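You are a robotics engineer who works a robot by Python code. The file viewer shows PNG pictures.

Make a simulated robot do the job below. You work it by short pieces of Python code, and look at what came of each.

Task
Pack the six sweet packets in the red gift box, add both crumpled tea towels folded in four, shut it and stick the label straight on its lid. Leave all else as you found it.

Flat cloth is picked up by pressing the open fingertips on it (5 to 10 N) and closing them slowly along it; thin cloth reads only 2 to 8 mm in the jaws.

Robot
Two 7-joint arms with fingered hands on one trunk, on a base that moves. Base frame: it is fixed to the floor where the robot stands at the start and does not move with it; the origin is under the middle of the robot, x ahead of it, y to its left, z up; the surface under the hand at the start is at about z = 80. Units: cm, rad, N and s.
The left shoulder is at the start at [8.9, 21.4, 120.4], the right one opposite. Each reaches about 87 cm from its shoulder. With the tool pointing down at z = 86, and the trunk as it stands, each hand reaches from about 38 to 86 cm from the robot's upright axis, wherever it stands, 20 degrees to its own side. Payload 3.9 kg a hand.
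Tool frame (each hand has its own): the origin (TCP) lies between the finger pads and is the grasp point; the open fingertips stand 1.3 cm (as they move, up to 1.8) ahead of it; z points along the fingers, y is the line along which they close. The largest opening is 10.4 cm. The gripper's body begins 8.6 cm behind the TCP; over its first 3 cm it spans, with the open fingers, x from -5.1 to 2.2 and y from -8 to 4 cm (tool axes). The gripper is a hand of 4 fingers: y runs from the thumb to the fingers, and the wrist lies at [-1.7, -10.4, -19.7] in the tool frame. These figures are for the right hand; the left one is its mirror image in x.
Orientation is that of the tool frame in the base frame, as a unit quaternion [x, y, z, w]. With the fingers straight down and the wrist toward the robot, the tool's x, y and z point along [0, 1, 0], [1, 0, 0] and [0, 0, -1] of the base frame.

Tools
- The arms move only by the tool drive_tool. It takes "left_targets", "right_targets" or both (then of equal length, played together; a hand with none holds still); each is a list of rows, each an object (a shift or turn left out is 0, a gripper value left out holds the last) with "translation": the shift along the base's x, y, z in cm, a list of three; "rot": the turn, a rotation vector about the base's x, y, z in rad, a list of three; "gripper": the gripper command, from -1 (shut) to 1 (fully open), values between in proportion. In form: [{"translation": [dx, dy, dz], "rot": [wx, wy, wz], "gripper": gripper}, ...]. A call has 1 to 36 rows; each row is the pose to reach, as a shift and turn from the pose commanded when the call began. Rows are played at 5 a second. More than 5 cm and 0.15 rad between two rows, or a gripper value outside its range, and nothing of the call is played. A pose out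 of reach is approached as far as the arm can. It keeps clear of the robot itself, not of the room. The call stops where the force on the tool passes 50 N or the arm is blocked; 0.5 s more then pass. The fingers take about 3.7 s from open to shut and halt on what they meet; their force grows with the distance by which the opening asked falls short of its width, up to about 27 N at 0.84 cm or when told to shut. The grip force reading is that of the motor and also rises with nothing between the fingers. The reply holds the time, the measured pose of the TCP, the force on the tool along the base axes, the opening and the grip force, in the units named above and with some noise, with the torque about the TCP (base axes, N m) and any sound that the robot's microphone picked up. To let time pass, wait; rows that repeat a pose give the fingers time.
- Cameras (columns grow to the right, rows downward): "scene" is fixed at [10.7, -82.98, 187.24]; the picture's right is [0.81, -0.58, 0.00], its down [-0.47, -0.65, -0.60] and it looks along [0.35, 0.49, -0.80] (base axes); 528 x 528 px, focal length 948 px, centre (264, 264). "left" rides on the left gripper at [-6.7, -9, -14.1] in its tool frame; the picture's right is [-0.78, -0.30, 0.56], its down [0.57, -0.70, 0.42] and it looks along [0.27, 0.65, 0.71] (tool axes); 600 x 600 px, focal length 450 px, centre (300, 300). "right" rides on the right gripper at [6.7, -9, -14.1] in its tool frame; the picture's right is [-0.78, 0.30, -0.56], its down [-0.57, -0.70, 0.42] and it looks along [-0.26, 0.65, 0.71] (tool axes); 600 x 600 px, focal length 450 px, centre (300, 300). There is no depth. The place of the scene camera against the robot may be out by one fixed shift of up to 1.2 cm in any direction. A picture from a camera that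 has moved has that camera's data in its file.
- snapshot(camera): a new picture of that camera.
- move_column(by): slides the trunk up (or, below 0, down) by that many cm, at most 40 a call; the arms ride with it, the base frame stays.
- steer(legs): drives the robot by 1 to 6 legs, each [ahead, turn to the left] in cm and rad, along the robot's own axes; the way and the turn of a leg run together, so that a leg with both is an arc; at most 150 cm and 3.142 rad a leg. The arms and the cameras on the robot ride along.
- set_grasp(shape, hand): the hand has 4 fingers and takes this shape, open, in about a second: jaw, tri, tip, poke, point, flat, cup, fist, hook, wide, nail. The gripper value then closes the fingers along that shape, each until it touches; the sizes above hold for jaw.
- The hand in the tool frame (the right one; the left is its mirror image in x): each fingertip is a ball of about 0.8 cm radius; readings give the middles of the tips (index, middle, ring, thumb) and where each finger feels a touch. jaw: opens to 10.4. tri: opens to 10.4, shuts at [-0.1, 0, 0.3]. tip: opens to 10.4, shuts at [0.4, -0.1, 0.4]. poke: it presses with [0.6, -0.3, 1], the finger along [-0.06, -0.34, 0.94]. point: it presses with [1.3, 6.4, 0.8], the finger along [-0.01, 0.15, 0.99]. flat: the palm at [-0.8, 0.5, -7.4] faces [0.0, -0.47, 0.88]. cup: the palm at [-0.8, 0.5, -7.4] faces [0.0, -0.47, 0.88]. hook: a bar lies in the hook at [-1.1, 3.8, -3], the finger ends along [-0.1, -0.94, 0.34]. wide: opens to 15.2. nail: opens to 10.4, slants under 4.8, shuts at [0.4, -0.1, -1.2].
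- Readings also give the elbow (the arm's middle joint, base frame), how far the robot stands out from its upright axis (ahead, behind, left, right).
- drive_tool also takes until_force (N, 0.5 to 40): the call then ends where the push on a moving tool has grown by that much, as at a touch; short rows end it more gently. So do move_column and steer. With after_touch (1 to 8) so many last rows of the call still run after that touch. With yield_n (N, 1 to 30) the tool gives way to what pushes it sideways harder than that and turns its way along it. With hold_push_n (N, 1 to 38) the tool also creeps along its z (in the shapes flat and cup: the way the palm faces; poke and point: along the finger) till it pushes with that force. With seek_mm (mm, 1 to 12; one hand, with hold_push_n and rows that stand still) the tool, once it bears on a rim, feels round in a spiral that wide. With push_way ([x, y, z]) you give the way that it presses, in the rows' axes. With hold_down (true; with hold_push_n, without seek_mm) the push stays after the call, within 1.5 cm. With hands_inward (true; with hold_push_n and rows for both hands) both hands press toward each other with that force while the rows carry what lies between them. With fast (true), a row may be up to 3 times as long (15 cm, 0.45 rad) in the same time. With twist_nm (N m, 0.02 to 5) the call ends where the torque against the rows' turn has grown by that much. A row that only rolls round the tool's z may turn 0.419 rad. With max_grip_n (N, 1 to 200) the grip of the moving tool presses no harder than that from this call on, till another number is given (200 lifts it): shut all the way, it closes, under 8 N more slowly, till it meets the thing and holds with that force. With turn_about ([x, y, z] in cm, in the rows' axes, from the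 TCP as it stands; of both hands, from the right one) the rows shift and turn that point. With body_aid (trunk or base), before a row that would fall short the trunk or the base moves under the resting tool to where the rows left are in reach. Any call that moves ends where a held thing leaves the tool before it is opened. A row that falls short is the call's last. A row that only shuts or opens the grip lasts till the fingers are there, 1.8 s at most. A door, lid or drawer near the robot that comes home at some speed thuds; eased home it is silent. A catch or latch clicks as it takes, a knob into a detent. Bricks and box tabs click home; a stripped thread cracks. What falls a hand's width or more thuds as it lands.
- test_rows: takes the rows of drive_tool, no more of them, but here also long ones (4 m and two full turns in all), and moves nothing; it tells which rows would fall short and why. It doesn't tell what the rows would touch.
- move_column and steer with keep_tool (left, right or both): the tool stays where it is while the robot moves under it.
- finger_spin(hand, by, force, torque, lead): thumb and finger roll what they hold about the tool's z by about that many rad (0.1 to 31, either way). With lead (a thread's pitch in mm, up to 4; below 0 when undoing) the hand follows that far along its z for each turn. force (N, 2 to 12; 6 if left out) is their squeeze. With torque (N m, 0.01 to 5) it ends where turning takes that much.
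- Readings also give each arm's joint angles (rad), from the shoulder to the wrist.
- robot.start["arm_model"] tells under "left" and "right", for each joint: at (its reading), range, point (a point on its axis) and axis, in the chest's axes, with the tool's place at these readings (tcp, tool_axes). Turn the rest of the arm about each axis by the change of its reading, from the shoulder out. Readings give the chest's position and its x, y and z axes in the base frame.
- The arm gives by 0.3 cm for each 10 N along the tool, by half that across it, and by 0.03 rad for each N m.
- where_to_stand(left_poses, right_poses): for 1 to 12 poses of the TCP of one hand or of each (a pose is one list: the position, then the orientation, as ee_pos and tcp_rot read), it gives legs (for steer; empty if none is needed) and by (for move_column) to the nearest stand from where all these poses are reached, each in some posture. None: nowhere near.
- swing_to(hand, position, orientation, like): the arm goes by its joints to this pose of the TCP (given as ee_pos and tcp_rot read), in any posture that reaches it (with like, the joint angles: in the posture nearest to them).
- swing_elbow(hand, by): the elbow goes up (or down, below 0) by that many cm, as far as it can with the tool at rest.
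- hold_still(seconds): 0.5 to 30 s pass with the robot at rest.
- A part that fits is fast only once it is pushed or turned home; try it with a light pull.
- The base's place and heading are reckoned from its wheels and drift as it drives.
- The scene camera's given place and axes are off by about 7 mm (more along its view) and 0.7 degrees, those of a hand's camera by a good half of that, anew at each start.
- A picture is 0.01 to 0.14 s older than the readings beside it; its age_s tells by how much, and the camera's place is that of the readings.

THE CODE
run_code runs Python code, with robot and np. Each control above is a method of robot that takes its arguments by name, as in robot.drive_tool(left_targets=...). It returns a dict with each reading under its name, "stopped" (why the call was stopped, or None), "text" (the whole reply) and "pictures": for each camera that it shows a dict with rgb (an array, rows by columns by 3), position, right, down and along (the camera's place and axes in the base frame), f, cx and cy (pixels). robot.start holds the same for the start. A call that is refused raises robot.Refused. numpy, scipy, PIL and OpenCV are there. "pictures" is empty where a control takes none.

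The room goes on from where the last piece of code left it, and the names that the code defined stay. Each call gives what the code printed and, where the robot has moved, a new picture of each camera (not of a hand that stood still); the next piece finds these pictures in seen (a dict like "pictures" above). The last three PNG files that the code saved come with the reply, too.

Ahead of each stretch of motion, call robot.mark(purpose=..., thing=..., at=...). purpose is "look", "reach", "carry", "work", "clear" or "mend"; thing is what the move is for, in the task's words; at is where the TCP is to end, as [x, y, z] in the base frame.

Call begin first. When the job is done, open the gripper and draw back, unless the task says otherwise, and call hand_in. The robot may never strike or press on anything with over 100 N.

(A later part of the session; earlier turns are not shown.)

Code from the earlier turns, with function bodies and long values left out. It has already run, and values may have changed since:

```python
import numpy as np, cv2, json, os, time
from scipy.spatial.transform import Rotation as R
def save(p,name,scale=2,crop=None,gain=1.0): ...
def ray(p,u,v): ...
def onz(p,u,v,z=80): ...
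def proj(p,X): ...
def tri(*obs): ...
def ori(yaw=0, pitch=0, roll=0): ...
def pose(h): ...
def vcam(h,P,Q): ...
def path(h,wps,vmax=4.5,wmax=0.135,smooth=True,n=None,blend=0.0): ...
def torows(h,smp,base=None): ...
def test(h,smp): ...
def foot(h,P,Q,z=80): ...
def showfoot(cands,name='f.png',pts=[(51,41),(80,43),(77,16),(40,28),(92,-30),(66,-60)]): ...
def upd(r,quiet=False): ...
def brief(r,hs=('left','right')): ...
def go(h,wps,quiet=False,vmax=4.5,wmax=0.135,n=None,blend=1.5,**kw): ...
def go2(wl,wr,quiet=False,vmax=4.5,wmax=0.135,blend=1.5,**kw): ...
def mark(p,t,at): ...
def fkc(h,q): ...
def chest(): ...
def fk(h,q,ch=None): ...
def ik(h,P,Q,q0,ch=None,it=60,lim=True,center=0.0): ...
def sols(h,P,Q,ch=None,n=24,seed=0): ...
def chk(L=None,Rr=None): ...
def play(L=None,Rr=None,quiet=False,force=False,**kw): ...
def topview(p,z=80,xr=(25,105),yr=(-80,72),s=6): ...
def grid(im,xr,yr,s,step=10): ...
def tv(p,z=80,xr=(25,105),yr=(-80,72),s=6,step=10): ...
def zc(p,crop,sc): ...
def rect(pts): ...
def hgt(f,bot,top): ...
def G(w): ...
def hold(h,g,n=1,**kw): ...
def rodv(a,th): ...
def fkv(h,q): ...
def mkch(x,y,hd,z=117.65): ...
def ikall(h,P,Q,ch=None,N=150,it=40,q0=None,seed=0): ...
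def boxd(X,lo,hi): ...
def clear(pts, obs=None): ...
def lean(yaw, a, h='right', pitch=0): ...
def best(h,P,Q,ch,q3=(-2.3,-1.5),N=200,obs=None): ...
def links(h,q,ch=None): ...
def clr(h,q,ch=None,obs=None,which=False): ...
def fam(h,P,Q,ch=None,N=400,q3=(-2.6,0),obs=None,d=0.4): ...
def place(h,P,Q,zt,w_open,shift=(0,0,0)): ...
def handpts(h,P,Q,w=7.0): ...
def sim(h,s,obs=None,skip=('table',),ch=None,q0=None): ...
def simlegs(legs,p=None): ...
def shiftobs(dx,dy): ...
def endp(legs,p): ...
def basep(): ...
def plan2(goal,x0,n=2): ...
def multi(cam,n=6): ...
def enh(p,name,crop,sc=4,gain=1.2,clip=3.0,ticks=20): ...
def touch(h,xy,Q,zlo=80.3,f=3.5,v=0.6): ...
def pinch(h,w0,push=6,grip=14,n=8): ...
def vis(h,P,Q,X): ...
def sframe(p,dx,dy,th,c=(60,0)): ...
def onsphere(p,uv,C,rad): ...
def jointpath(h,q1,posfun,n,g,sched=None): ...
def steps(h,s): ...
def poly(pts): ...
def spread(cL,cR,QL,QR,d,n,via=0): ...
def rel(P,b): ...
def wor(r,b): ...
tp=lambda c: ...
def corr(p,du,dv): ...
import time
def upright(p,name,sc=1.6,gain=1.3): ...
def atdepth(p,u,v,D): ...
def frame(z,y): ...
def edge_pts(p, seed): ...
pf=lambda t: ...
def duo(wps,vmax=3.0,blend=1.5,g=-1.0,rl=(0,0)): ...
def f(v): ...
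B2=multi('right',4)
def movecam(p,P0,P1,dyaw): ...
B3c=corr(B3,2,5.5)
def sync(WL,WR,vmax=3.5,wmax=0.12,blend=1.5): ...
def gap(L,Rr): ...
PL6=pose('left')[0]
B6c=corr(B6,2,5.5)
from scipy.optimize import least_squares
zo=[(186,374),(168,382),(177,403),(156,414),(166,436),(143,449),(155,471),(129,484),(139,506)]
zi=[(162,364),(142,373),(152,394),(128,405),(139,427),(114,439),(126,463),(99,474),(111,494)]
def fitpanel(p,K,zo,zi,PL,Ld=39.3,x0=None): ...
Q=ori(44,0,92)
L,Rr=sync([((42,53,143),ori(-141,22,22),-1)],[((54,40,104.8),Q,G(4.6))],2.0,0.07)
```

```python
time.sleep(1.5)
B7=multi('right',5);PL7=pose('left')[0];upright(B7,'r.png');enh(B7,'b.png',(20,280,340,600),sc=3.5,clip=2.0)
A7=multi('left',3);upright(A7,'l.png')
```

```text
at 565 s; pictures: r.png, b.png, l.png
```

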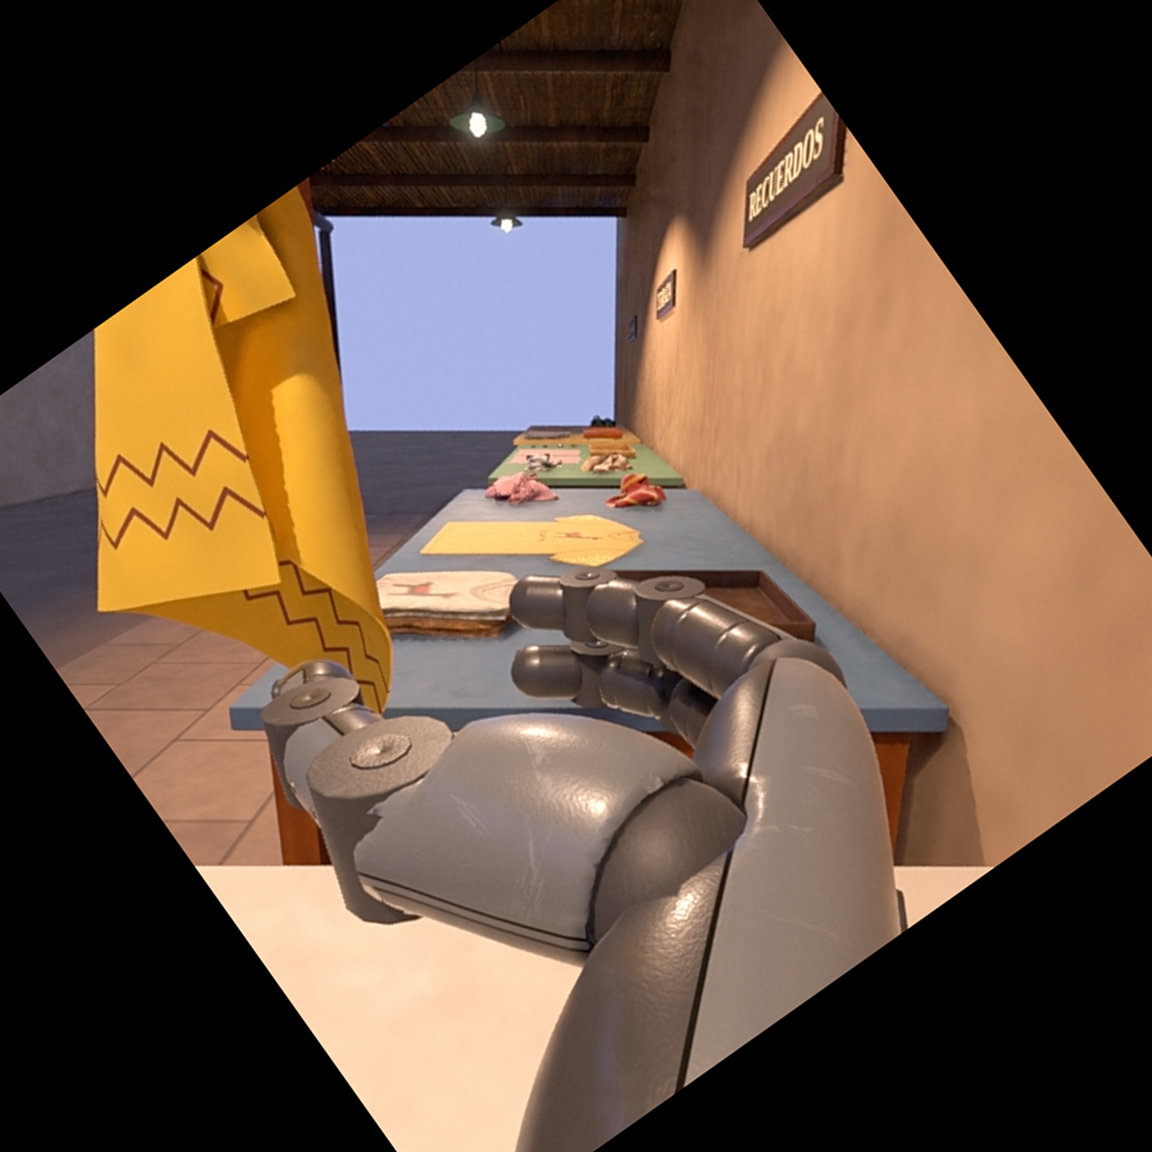

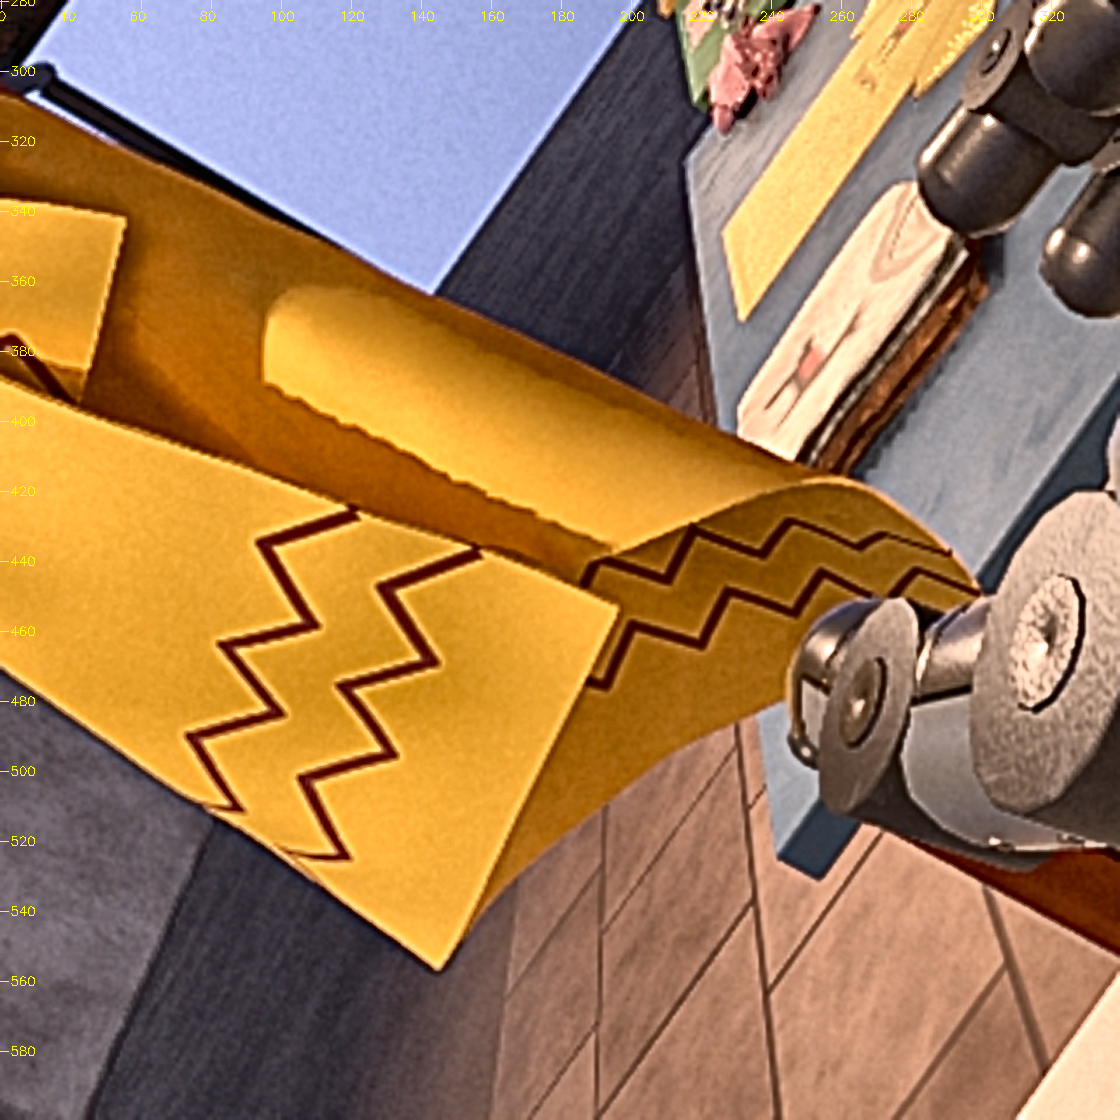

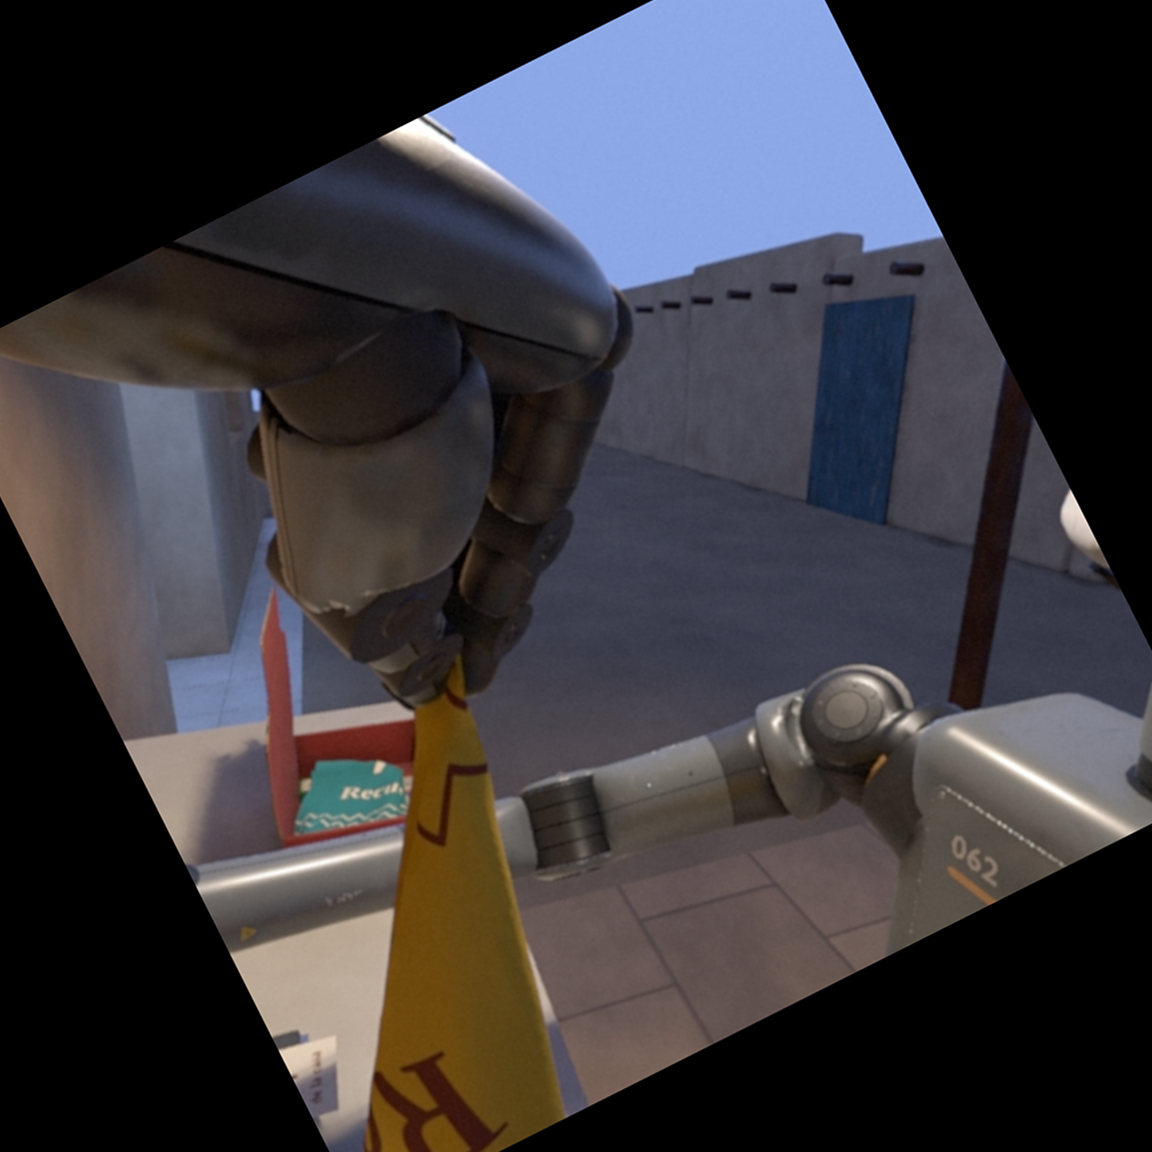

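```python
B7c=corr(B7,2,5.5)
zo7=[(156,437),(129,448),(144,469),(117,476),(132,495),(106,502),(119,524)]
zi7=[(121,426),(94,435),(110,458),(83,464),(100,483),(74,490),(88,511)]
for dy in (-12,-16,-20):
    B6m=movecam(B6c,PL6,PL7,dy)
    Xs=[tri((B6m,*a),(B7c,*b)) for a,b in zip([(215,385)]+zo[:7]+zi[:7],[(196,452)]+zo7+zi7)]
    X=np.array([x[0] for x in Xs]);print(dy,X[[0,1,2,3,5,7,8]].round(1).tolist(),np.mean([x[1][0] for x in Xs]),np.linalg.norm(X[0]-PL7),np.linalg.norm(X[7]-X[1])/6)
for Ld in (38,39.3): O,Rm=fitpanel(B7c,(196,452),zo7,zi7,PL7,Ld)
```

```text
-12 [[46.1, 48.3, 104.9], [45.6, 48.6, 107.3], [44.2, 48.7, 108.2], [43.3, 49.1, 106.8], [41.1, 49.8, 106.2], [38.8, 50.3, 105.7], [45.1, 48.7, 109.3]] 0.06733333333333333 38.53693665446529 1.1972769723827679
-16 [[46.0, 48.4, 104.8], [45.5, 48.7, 107.3], [44.1, 48.9, 108.2], [43.2, 49.2, 106.7], [41.0, 50.1, 106.2], [38.6, 50.6, 105.6], [45.0, 48.8, 109.3]] 0.050666666666666665 38.602226572214136 1.2204400011826986
-20 [[46.0, 48.5, 104.8], [45.5, 48.8, 107.2], [44.0, 49.0, 108.1], [43.1, 49.4, 106.6], [40.9, 50.3, 106.1], [38.4, 50.8, 105.6], [45.0, 48.9, 109.2]] 0.04600000000000001 38.66552177742572 1.2458566199118797
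cost 17.461120280958944 K [ 46.74  46.78 105.28] hemdir [-0.93  0.29 -0.21] edge [-0.2   0.09  0.98] [0.16 1.13 2.21 1.17 1.92]
cost 18.70998555552241 K [ 45.57  49.38 104.6 ] hemdir [-0.93  0.3  -0.21] edge [-0.19  0.08  0.98] [0.16 1.27 2.48 1.3  2.13]
at 565 s; pictures: none, as the robot has not moved
```

```python
Q=ori(52,0,92)
g=np.array([44.15,49.0,106.1])-Q.apply([0,0,0.3])
mark('mend','yellow tea towel corner',g)
s=path('right',[(g-Q.apply([0,-0.4,4.5]),Q,G(4.6)),(g,Q,G(4.2))],2.2,0.1,blend=1.0)
s=s+[(s[-1][0],Q,-1.0)]*2
sim('right',s)
r=play(None,s,max_grip_n=21)
B8=multi('right',4);enh(B8,'b.png',(60,230,400,600),sc=3,clip=2.0)
```

```text
sim: n=9 ikfail=0 arm 11.5 (holder3 row 0) hand 12.9 (holder row 0) qend=[ 0.72  0.68 -0.52  1.51  2.45 -1.23  0.27]
t=568.8 stopped=None
  R p=[44.51, 48.77, 106.03] F=[-1.7, 0.5, 0.3] w=0.0 gf=21.3
  extra: {'left_mean force': [0.63, -0.53, -0.66], 'right_mean force': [-1.74, 0.71, 0.27], "right joints allow a turn about the tool's z of": [1.92, -1.396]}
at 570 s; pictures: scene, right, b.png
```

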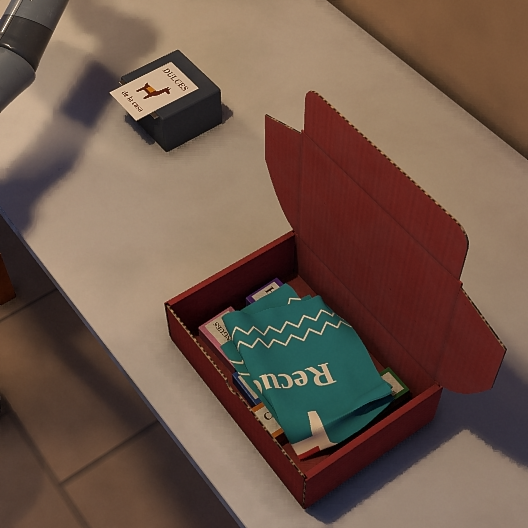

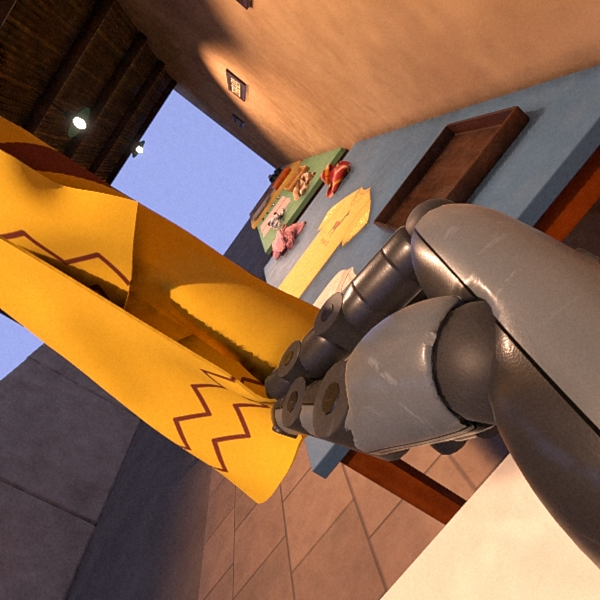

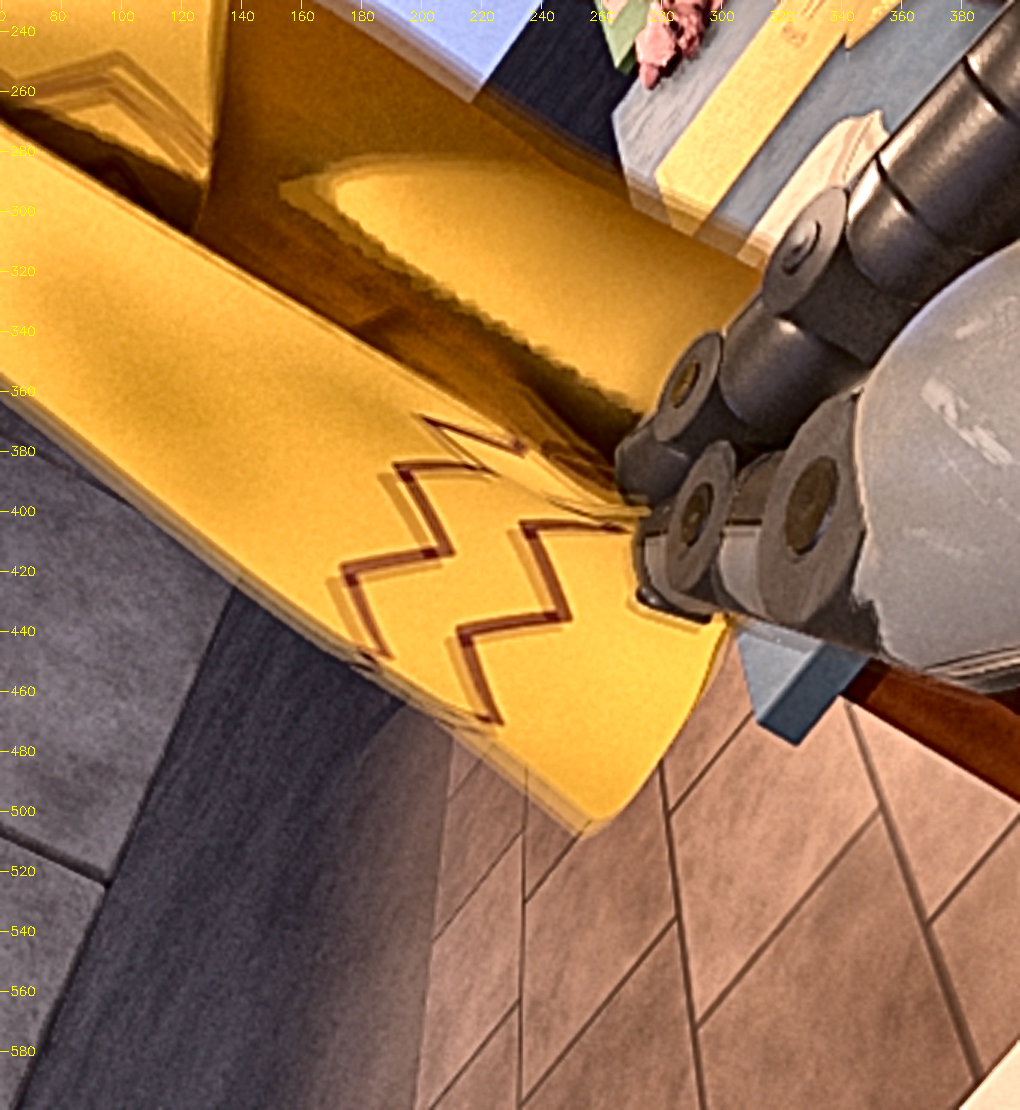

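```python
print('left edge',[onz(B7c,*uv,80).round(1) for uv in [(312,599),(340,560),(585,219)]])
print('left edge B3',[onz(B3c,*uv,80).round(1) for uv in [(5,364),(110,372)]])
B2c=corr(B2,2,5.5)
print('disp',[onz(B2c,*uv,86.7).round(1) for uv in [(265,564),(357,567),(299,591),(347,593)]])
print('table corner',onz(B2c,46,246,80))
for n in (26,):
    sl,sr=spread((56.4,63.4,117),(57.6,27.0,117),ori(2,-10,-20),ori(2,-10,0),4,n)
    print(chk(sl,sr)[1][:400]);sim('left',sl);sim('right',sr);print(gap(sl,sr).min())
    print(np.round([np.linalg.norm(a[0]-b[0]) for a,b in zip(sl,sr)],1))
    print([np.round(a[1].apply([0,0,1]),2).tolist() for a in sl[::4]])
```

```text
left edge [array([30.1, 65.9, 80. ]), array([35.4, 66.1, 80. ]), array([81.4, 67.1, 80. ])]
left edge B3 [array([39.4, 65.6, 80. ]), array([53.2, 66.1, 80. ])]
disp [array([51.4, 24.7, 86.7]), array([52.6,  9.7, 86.7]), array([48.8, 19.2, 86.7]), array([49.2, 11.5, 86.7])]
table corner [93.24 67.1  80.  ]
every row is in reach
left fingertips at the last pose, as now bent (base frame): [[56.4, 62.6, 117.0], [56.2, 64.3, 116.4], [56.7, 68.4, 122.0], [55.6, 63.4, 116.8]]
right fingertips at the last pose, as now bent (base frame): [[57.6, 27.7, 116.6], [57.5, 25.9, 116.6], [58.2, 24.0, 123.4], [56.9, 26.9, 116.7]]
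sim: n=26 ikfail=0 arm 39.8 (wall4 row 25) hand 33.4 (wall row 25) qend=[ 1.82  1.29 -1.45  1.74  1.8  -1.11  1.01]
sim: n=26 ikfail=0 arm 13.9 (holder3 row 0) hand 17.8 (holder row 0) qend=[ 1.42  1.17 -0.91  1.68  1.4  -1.59  0.8 ]
23.68371024722651
[36.7 36.  35.4 35.  34.5 34.2 33.8 33.6 33.3 33.1 33.  32.9 32.8 32.8 32.9 32.9 33.1 33.2 33.4 33.7 34.  34.3 34.7 35.2 35.9 36.4]
[[-0.03, -0.5, -0.86], [-0.01, -0.47, -0.88], [-0.01, -0.43, -0.9], [-0.03, -0.39, -0.92], [-0.06, -0.36, -0.93], [-0.1, -0.35, -0.93], [-0.15, -0.35, -0.93]]
at 570 s; pictures: scene
```

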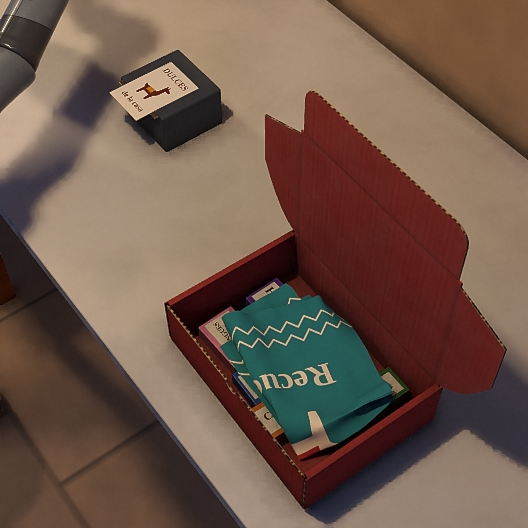

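```python
sl,sr=spread((56.4,62.9,118),(57.6,26.6,118),ori(2,-10,-20),ori(2,-10,0),4,24)
mark('work','yellow tea towel',(57.6,26.6,118))
r=play(sl,sr)
time.sleep(2.0)
```

```text
t=575.6 stopped=None
  L p=[56.41, 62.83, 117.97] F=[0.5, -0.8, -0.3] w=0.0 gf=20.6
  R p=[57.56, 26.63, 117.96] F=[-0.5, 0.4, -0.4] w=0.0 gf=21.0
  extra: {"left joints allow a turn about the tool's z of": [1.92, -1.745], "right joints allow a turn about the tool's z of": [1.745, -1.571]}
at 576 s; pictures: scene, right, left
```

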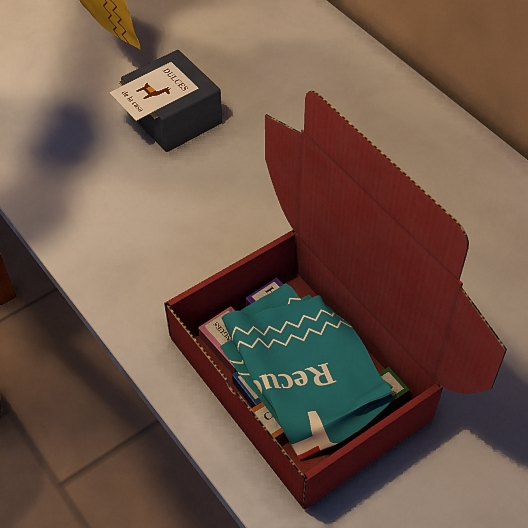

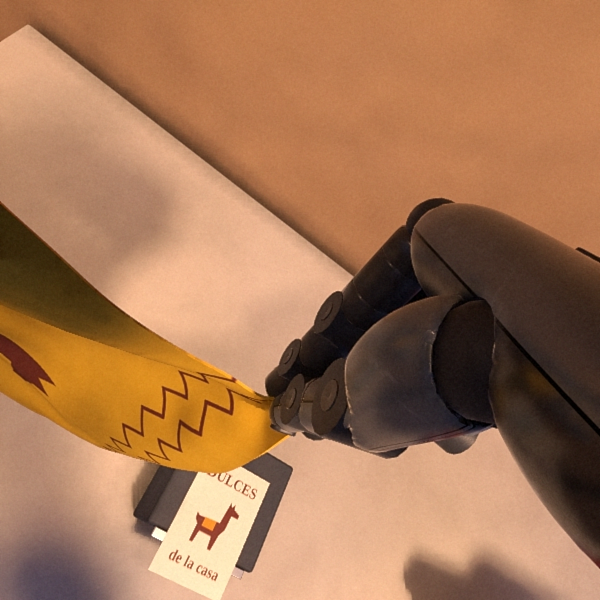

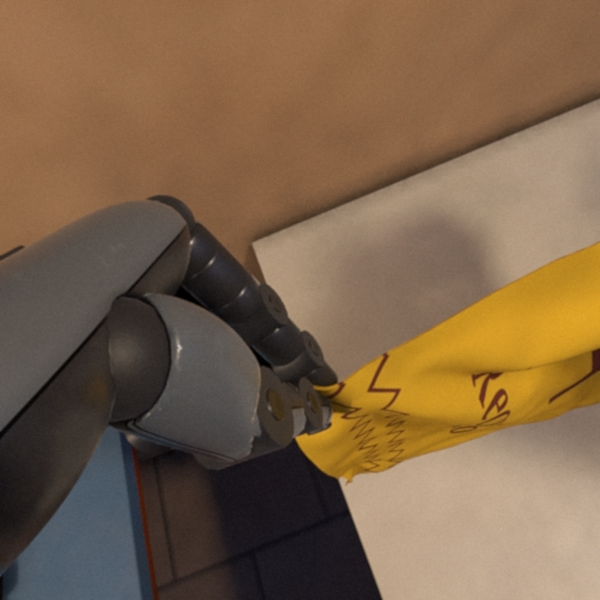

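```python
time.sleep(1.0)
B9=multi('right',4);A9=multi('left',4);upright(B9,'r.png');upright(A9,'l.png');S=multi('scene',3);enh(S,'s.png',(0,0,260,200),sc=4)
```

```text
at 579 s; pictures: r.png, l.png, s.png
```

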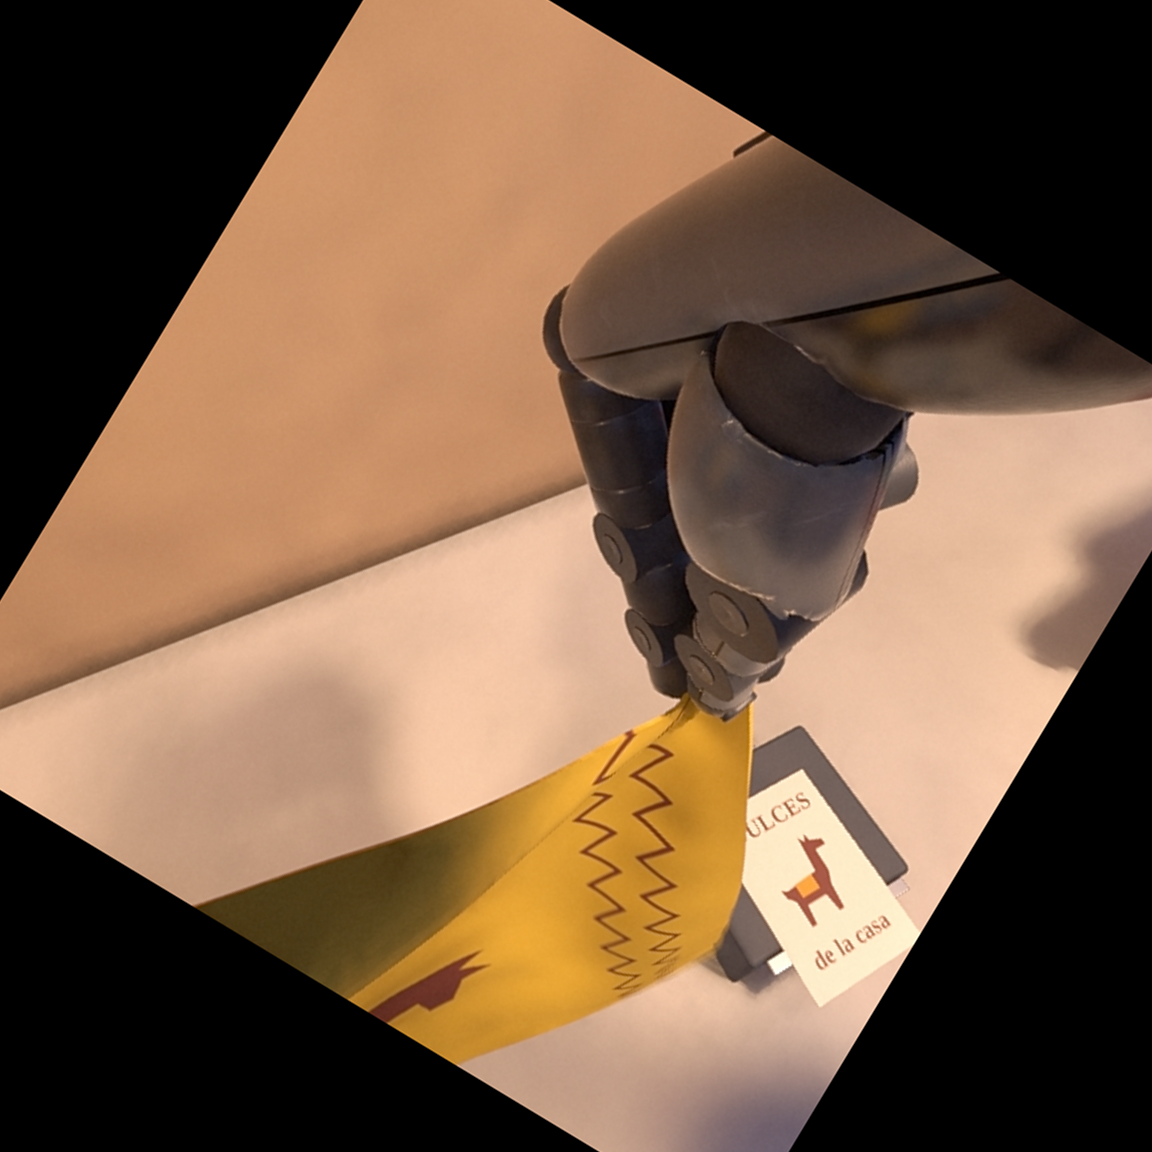

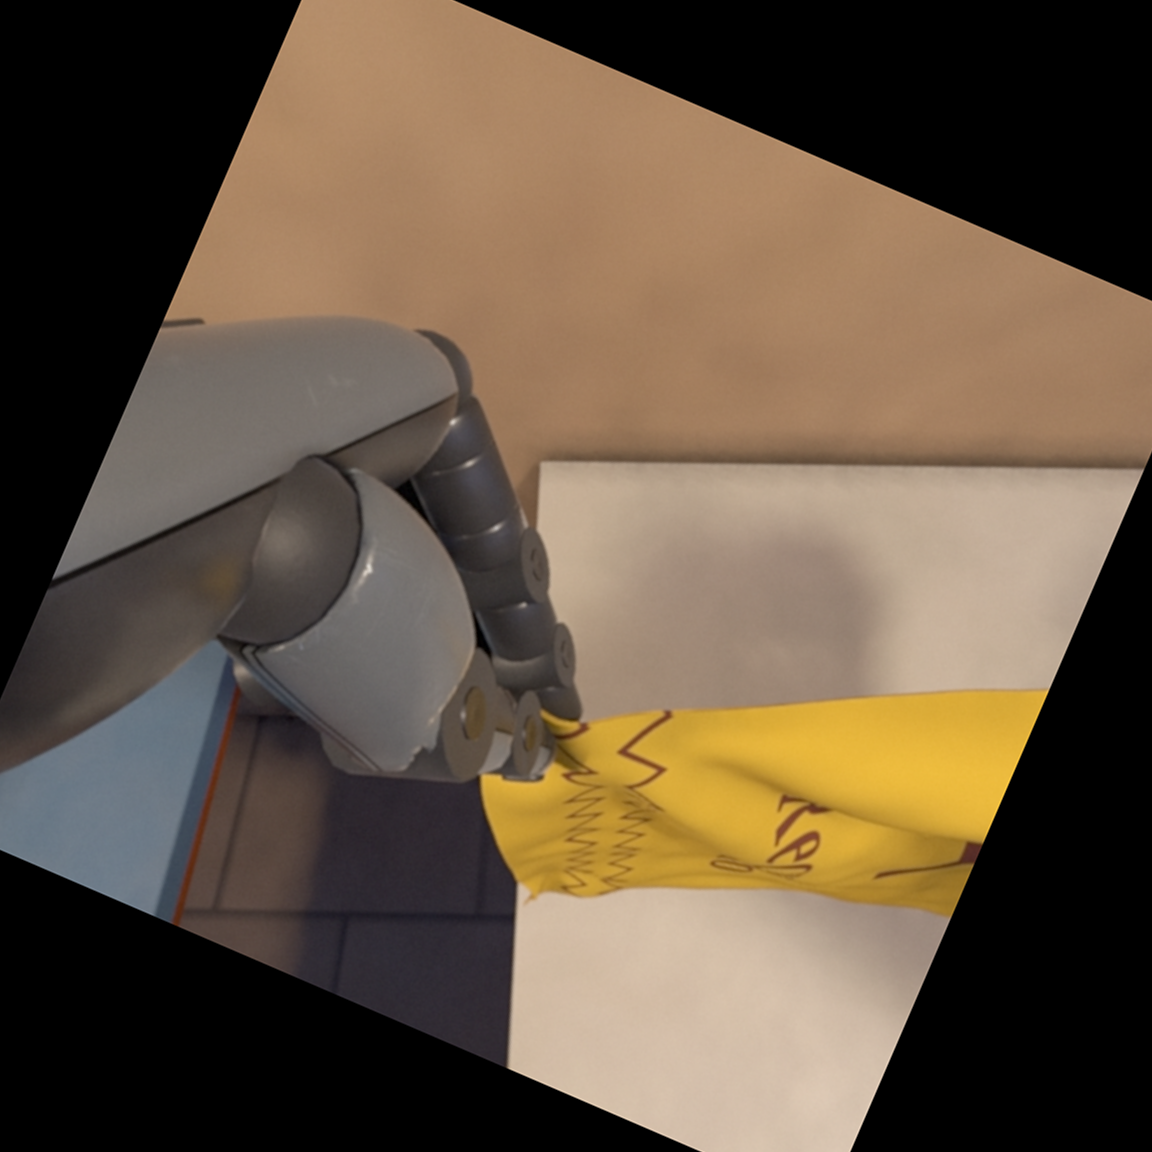

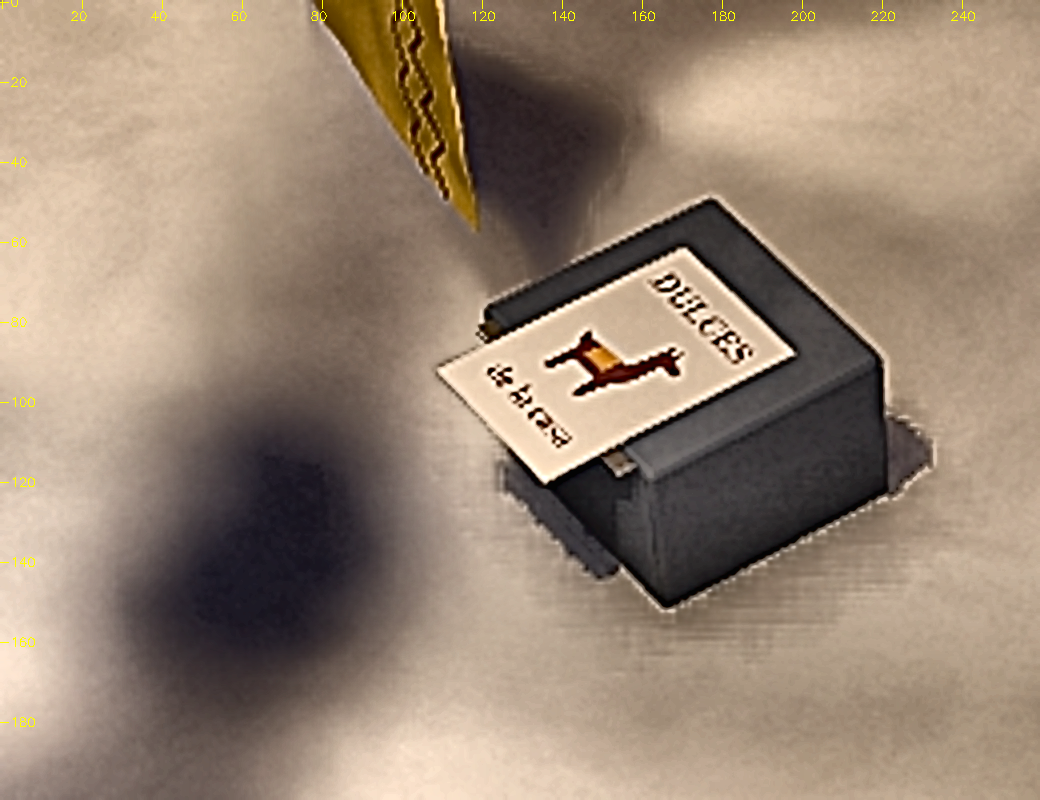

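```python
A9=multi('left',8)
enh(A9,'a.png',(270,340,470,510),sc=6,clip=2.0)
A9c=corr(A9,4,5);B9c=corr(B9,2,5.5)
print([onz(A9c,*uv,80).round(1) for uv in [(252,242),(380,597),(344,495)]])
enh(B9,'b.png',(100,420,320,600),sc=5,clip=2.0)
```

```text
[array([96.8, 66.6, 80. ]), array([47.2, 65.6, 80. ]), array([57.4, 65.7, 80. ])]
at 579 s; pictures: a.png, b.png
```

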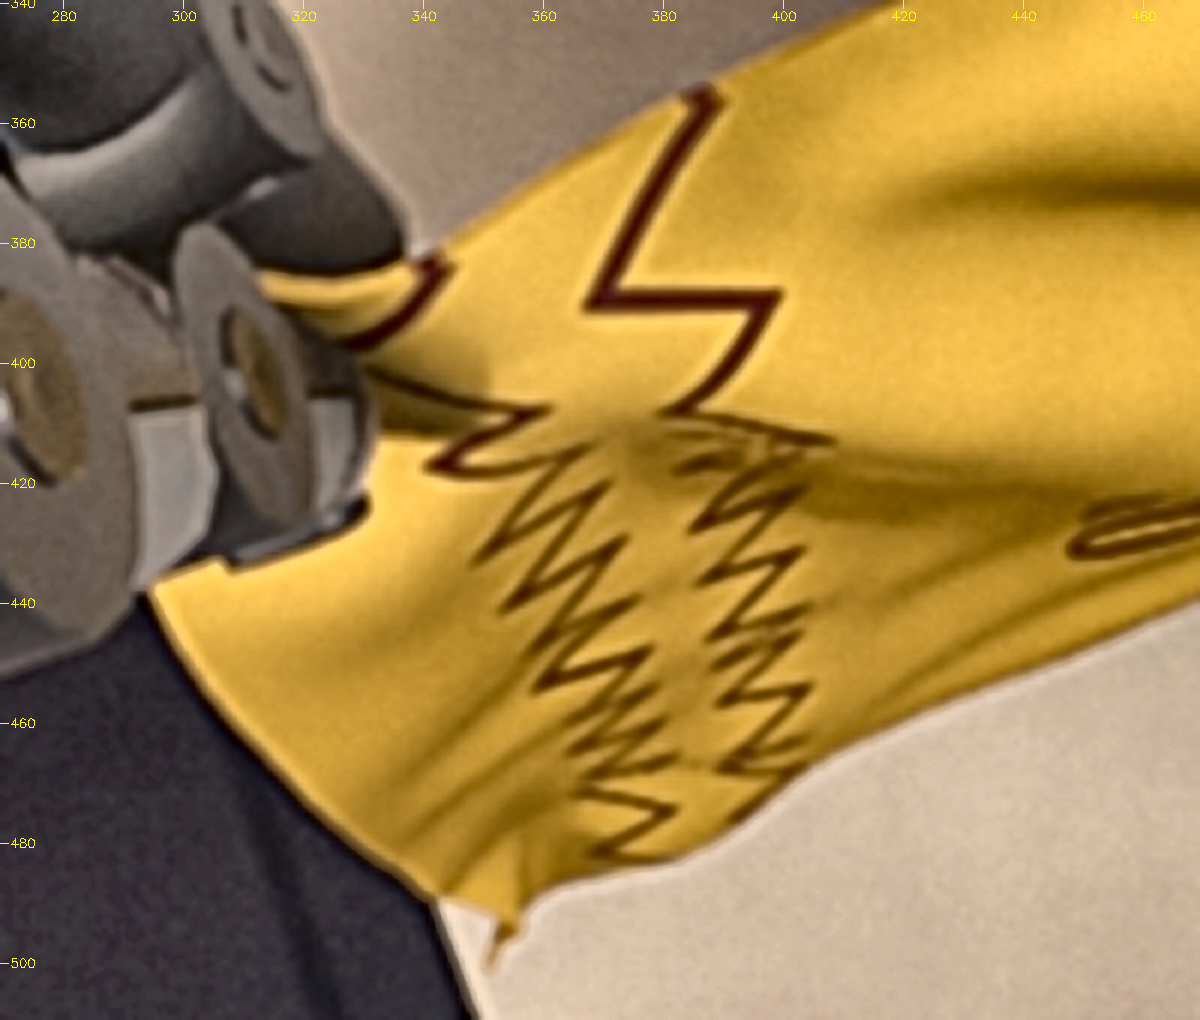

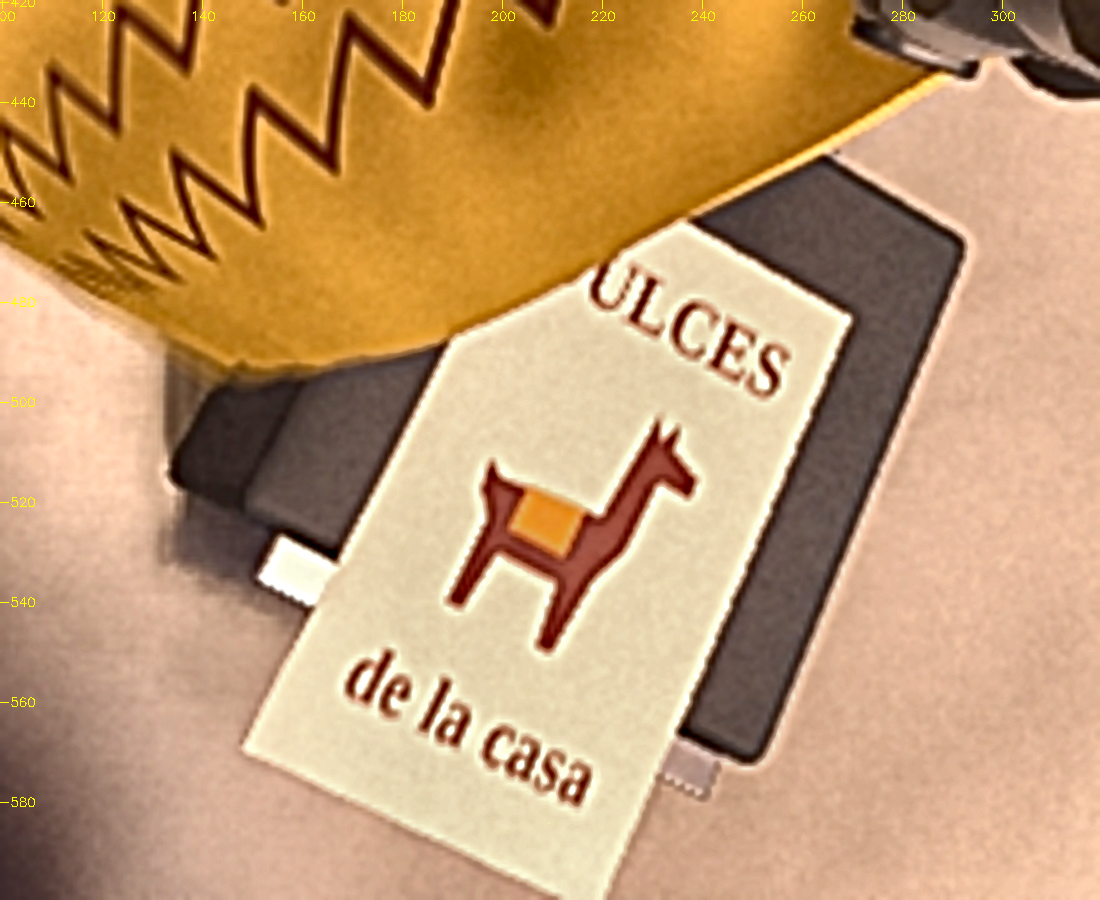

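```python
print([onz(B9c,*uv,z).round(1) for uv,z in [((133,514),80),((149,521),86.7),((251,573),86.7),((293,467),86.7),((148,569),86.7),((270,482),86.7)]])
L,Rr=duo([((61,44.5,113),36.8,1,-15),((61.5,44.5,110.5),37,1,-15),((58,44.4,106.5),37,1,-15),((47.5,44.3,99.6),37,1,-15),((34.5,44.1,93.2),37,1,-15)],vmax=2,blend=1.2,rl=(-18,0))
print(len(L),chk(L,Rr)[0]);sim('left',L);sim('right',Rr)
mark('work','yellow tea towel',(34.8,25.6,93.2))
r=play(L,Rr)
B=multi('right',4);A=multi('left',4);upright(B,'r.png');upright(A,'l.png')
```

```text
[array([51.7, 22.1, 80. ]), array([51.8, 21.9, 86.7]), array([52.2, 10.2, 86.7]), array([63.1, 10.9, 86.7]), array([48.5, 19.7, 86.7]), array([60.4, 12.6, 86.7])]
22 True
sim: n=22 ikfail=3 arm 26.6 (table4 row 18) hand 28.2 (wall row 4) qend=[ 1.35  1.62 -1.55  2.49  1.17 -0.84  1.46]
sim: n=22 ikfail=3 arm 23.8 (holder4 row 18) hand 10.3 (holder row 16) qend=[ 0.85  1.65 -0.98  2.49  1.16 -1.19  1.21]
t=584.6 stopped=None
  L p=[34.13, 62.72, 93.2] F=[0.9, -0.4, -0.4] w=0.0 gf=20.6
  R p=[34.8, 25.57, 93.27] F=[-0.6, 0.2, 0.0] w=0.0 gf=21.2
  extra: {"left joints allow a turn about the tool's z of": [4.189, -1.571], "right joints allow a turn about the tool's z of": [0.0, -4.189]}
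at 585 s; pictures: scene, right, left, r.png, l.png
```

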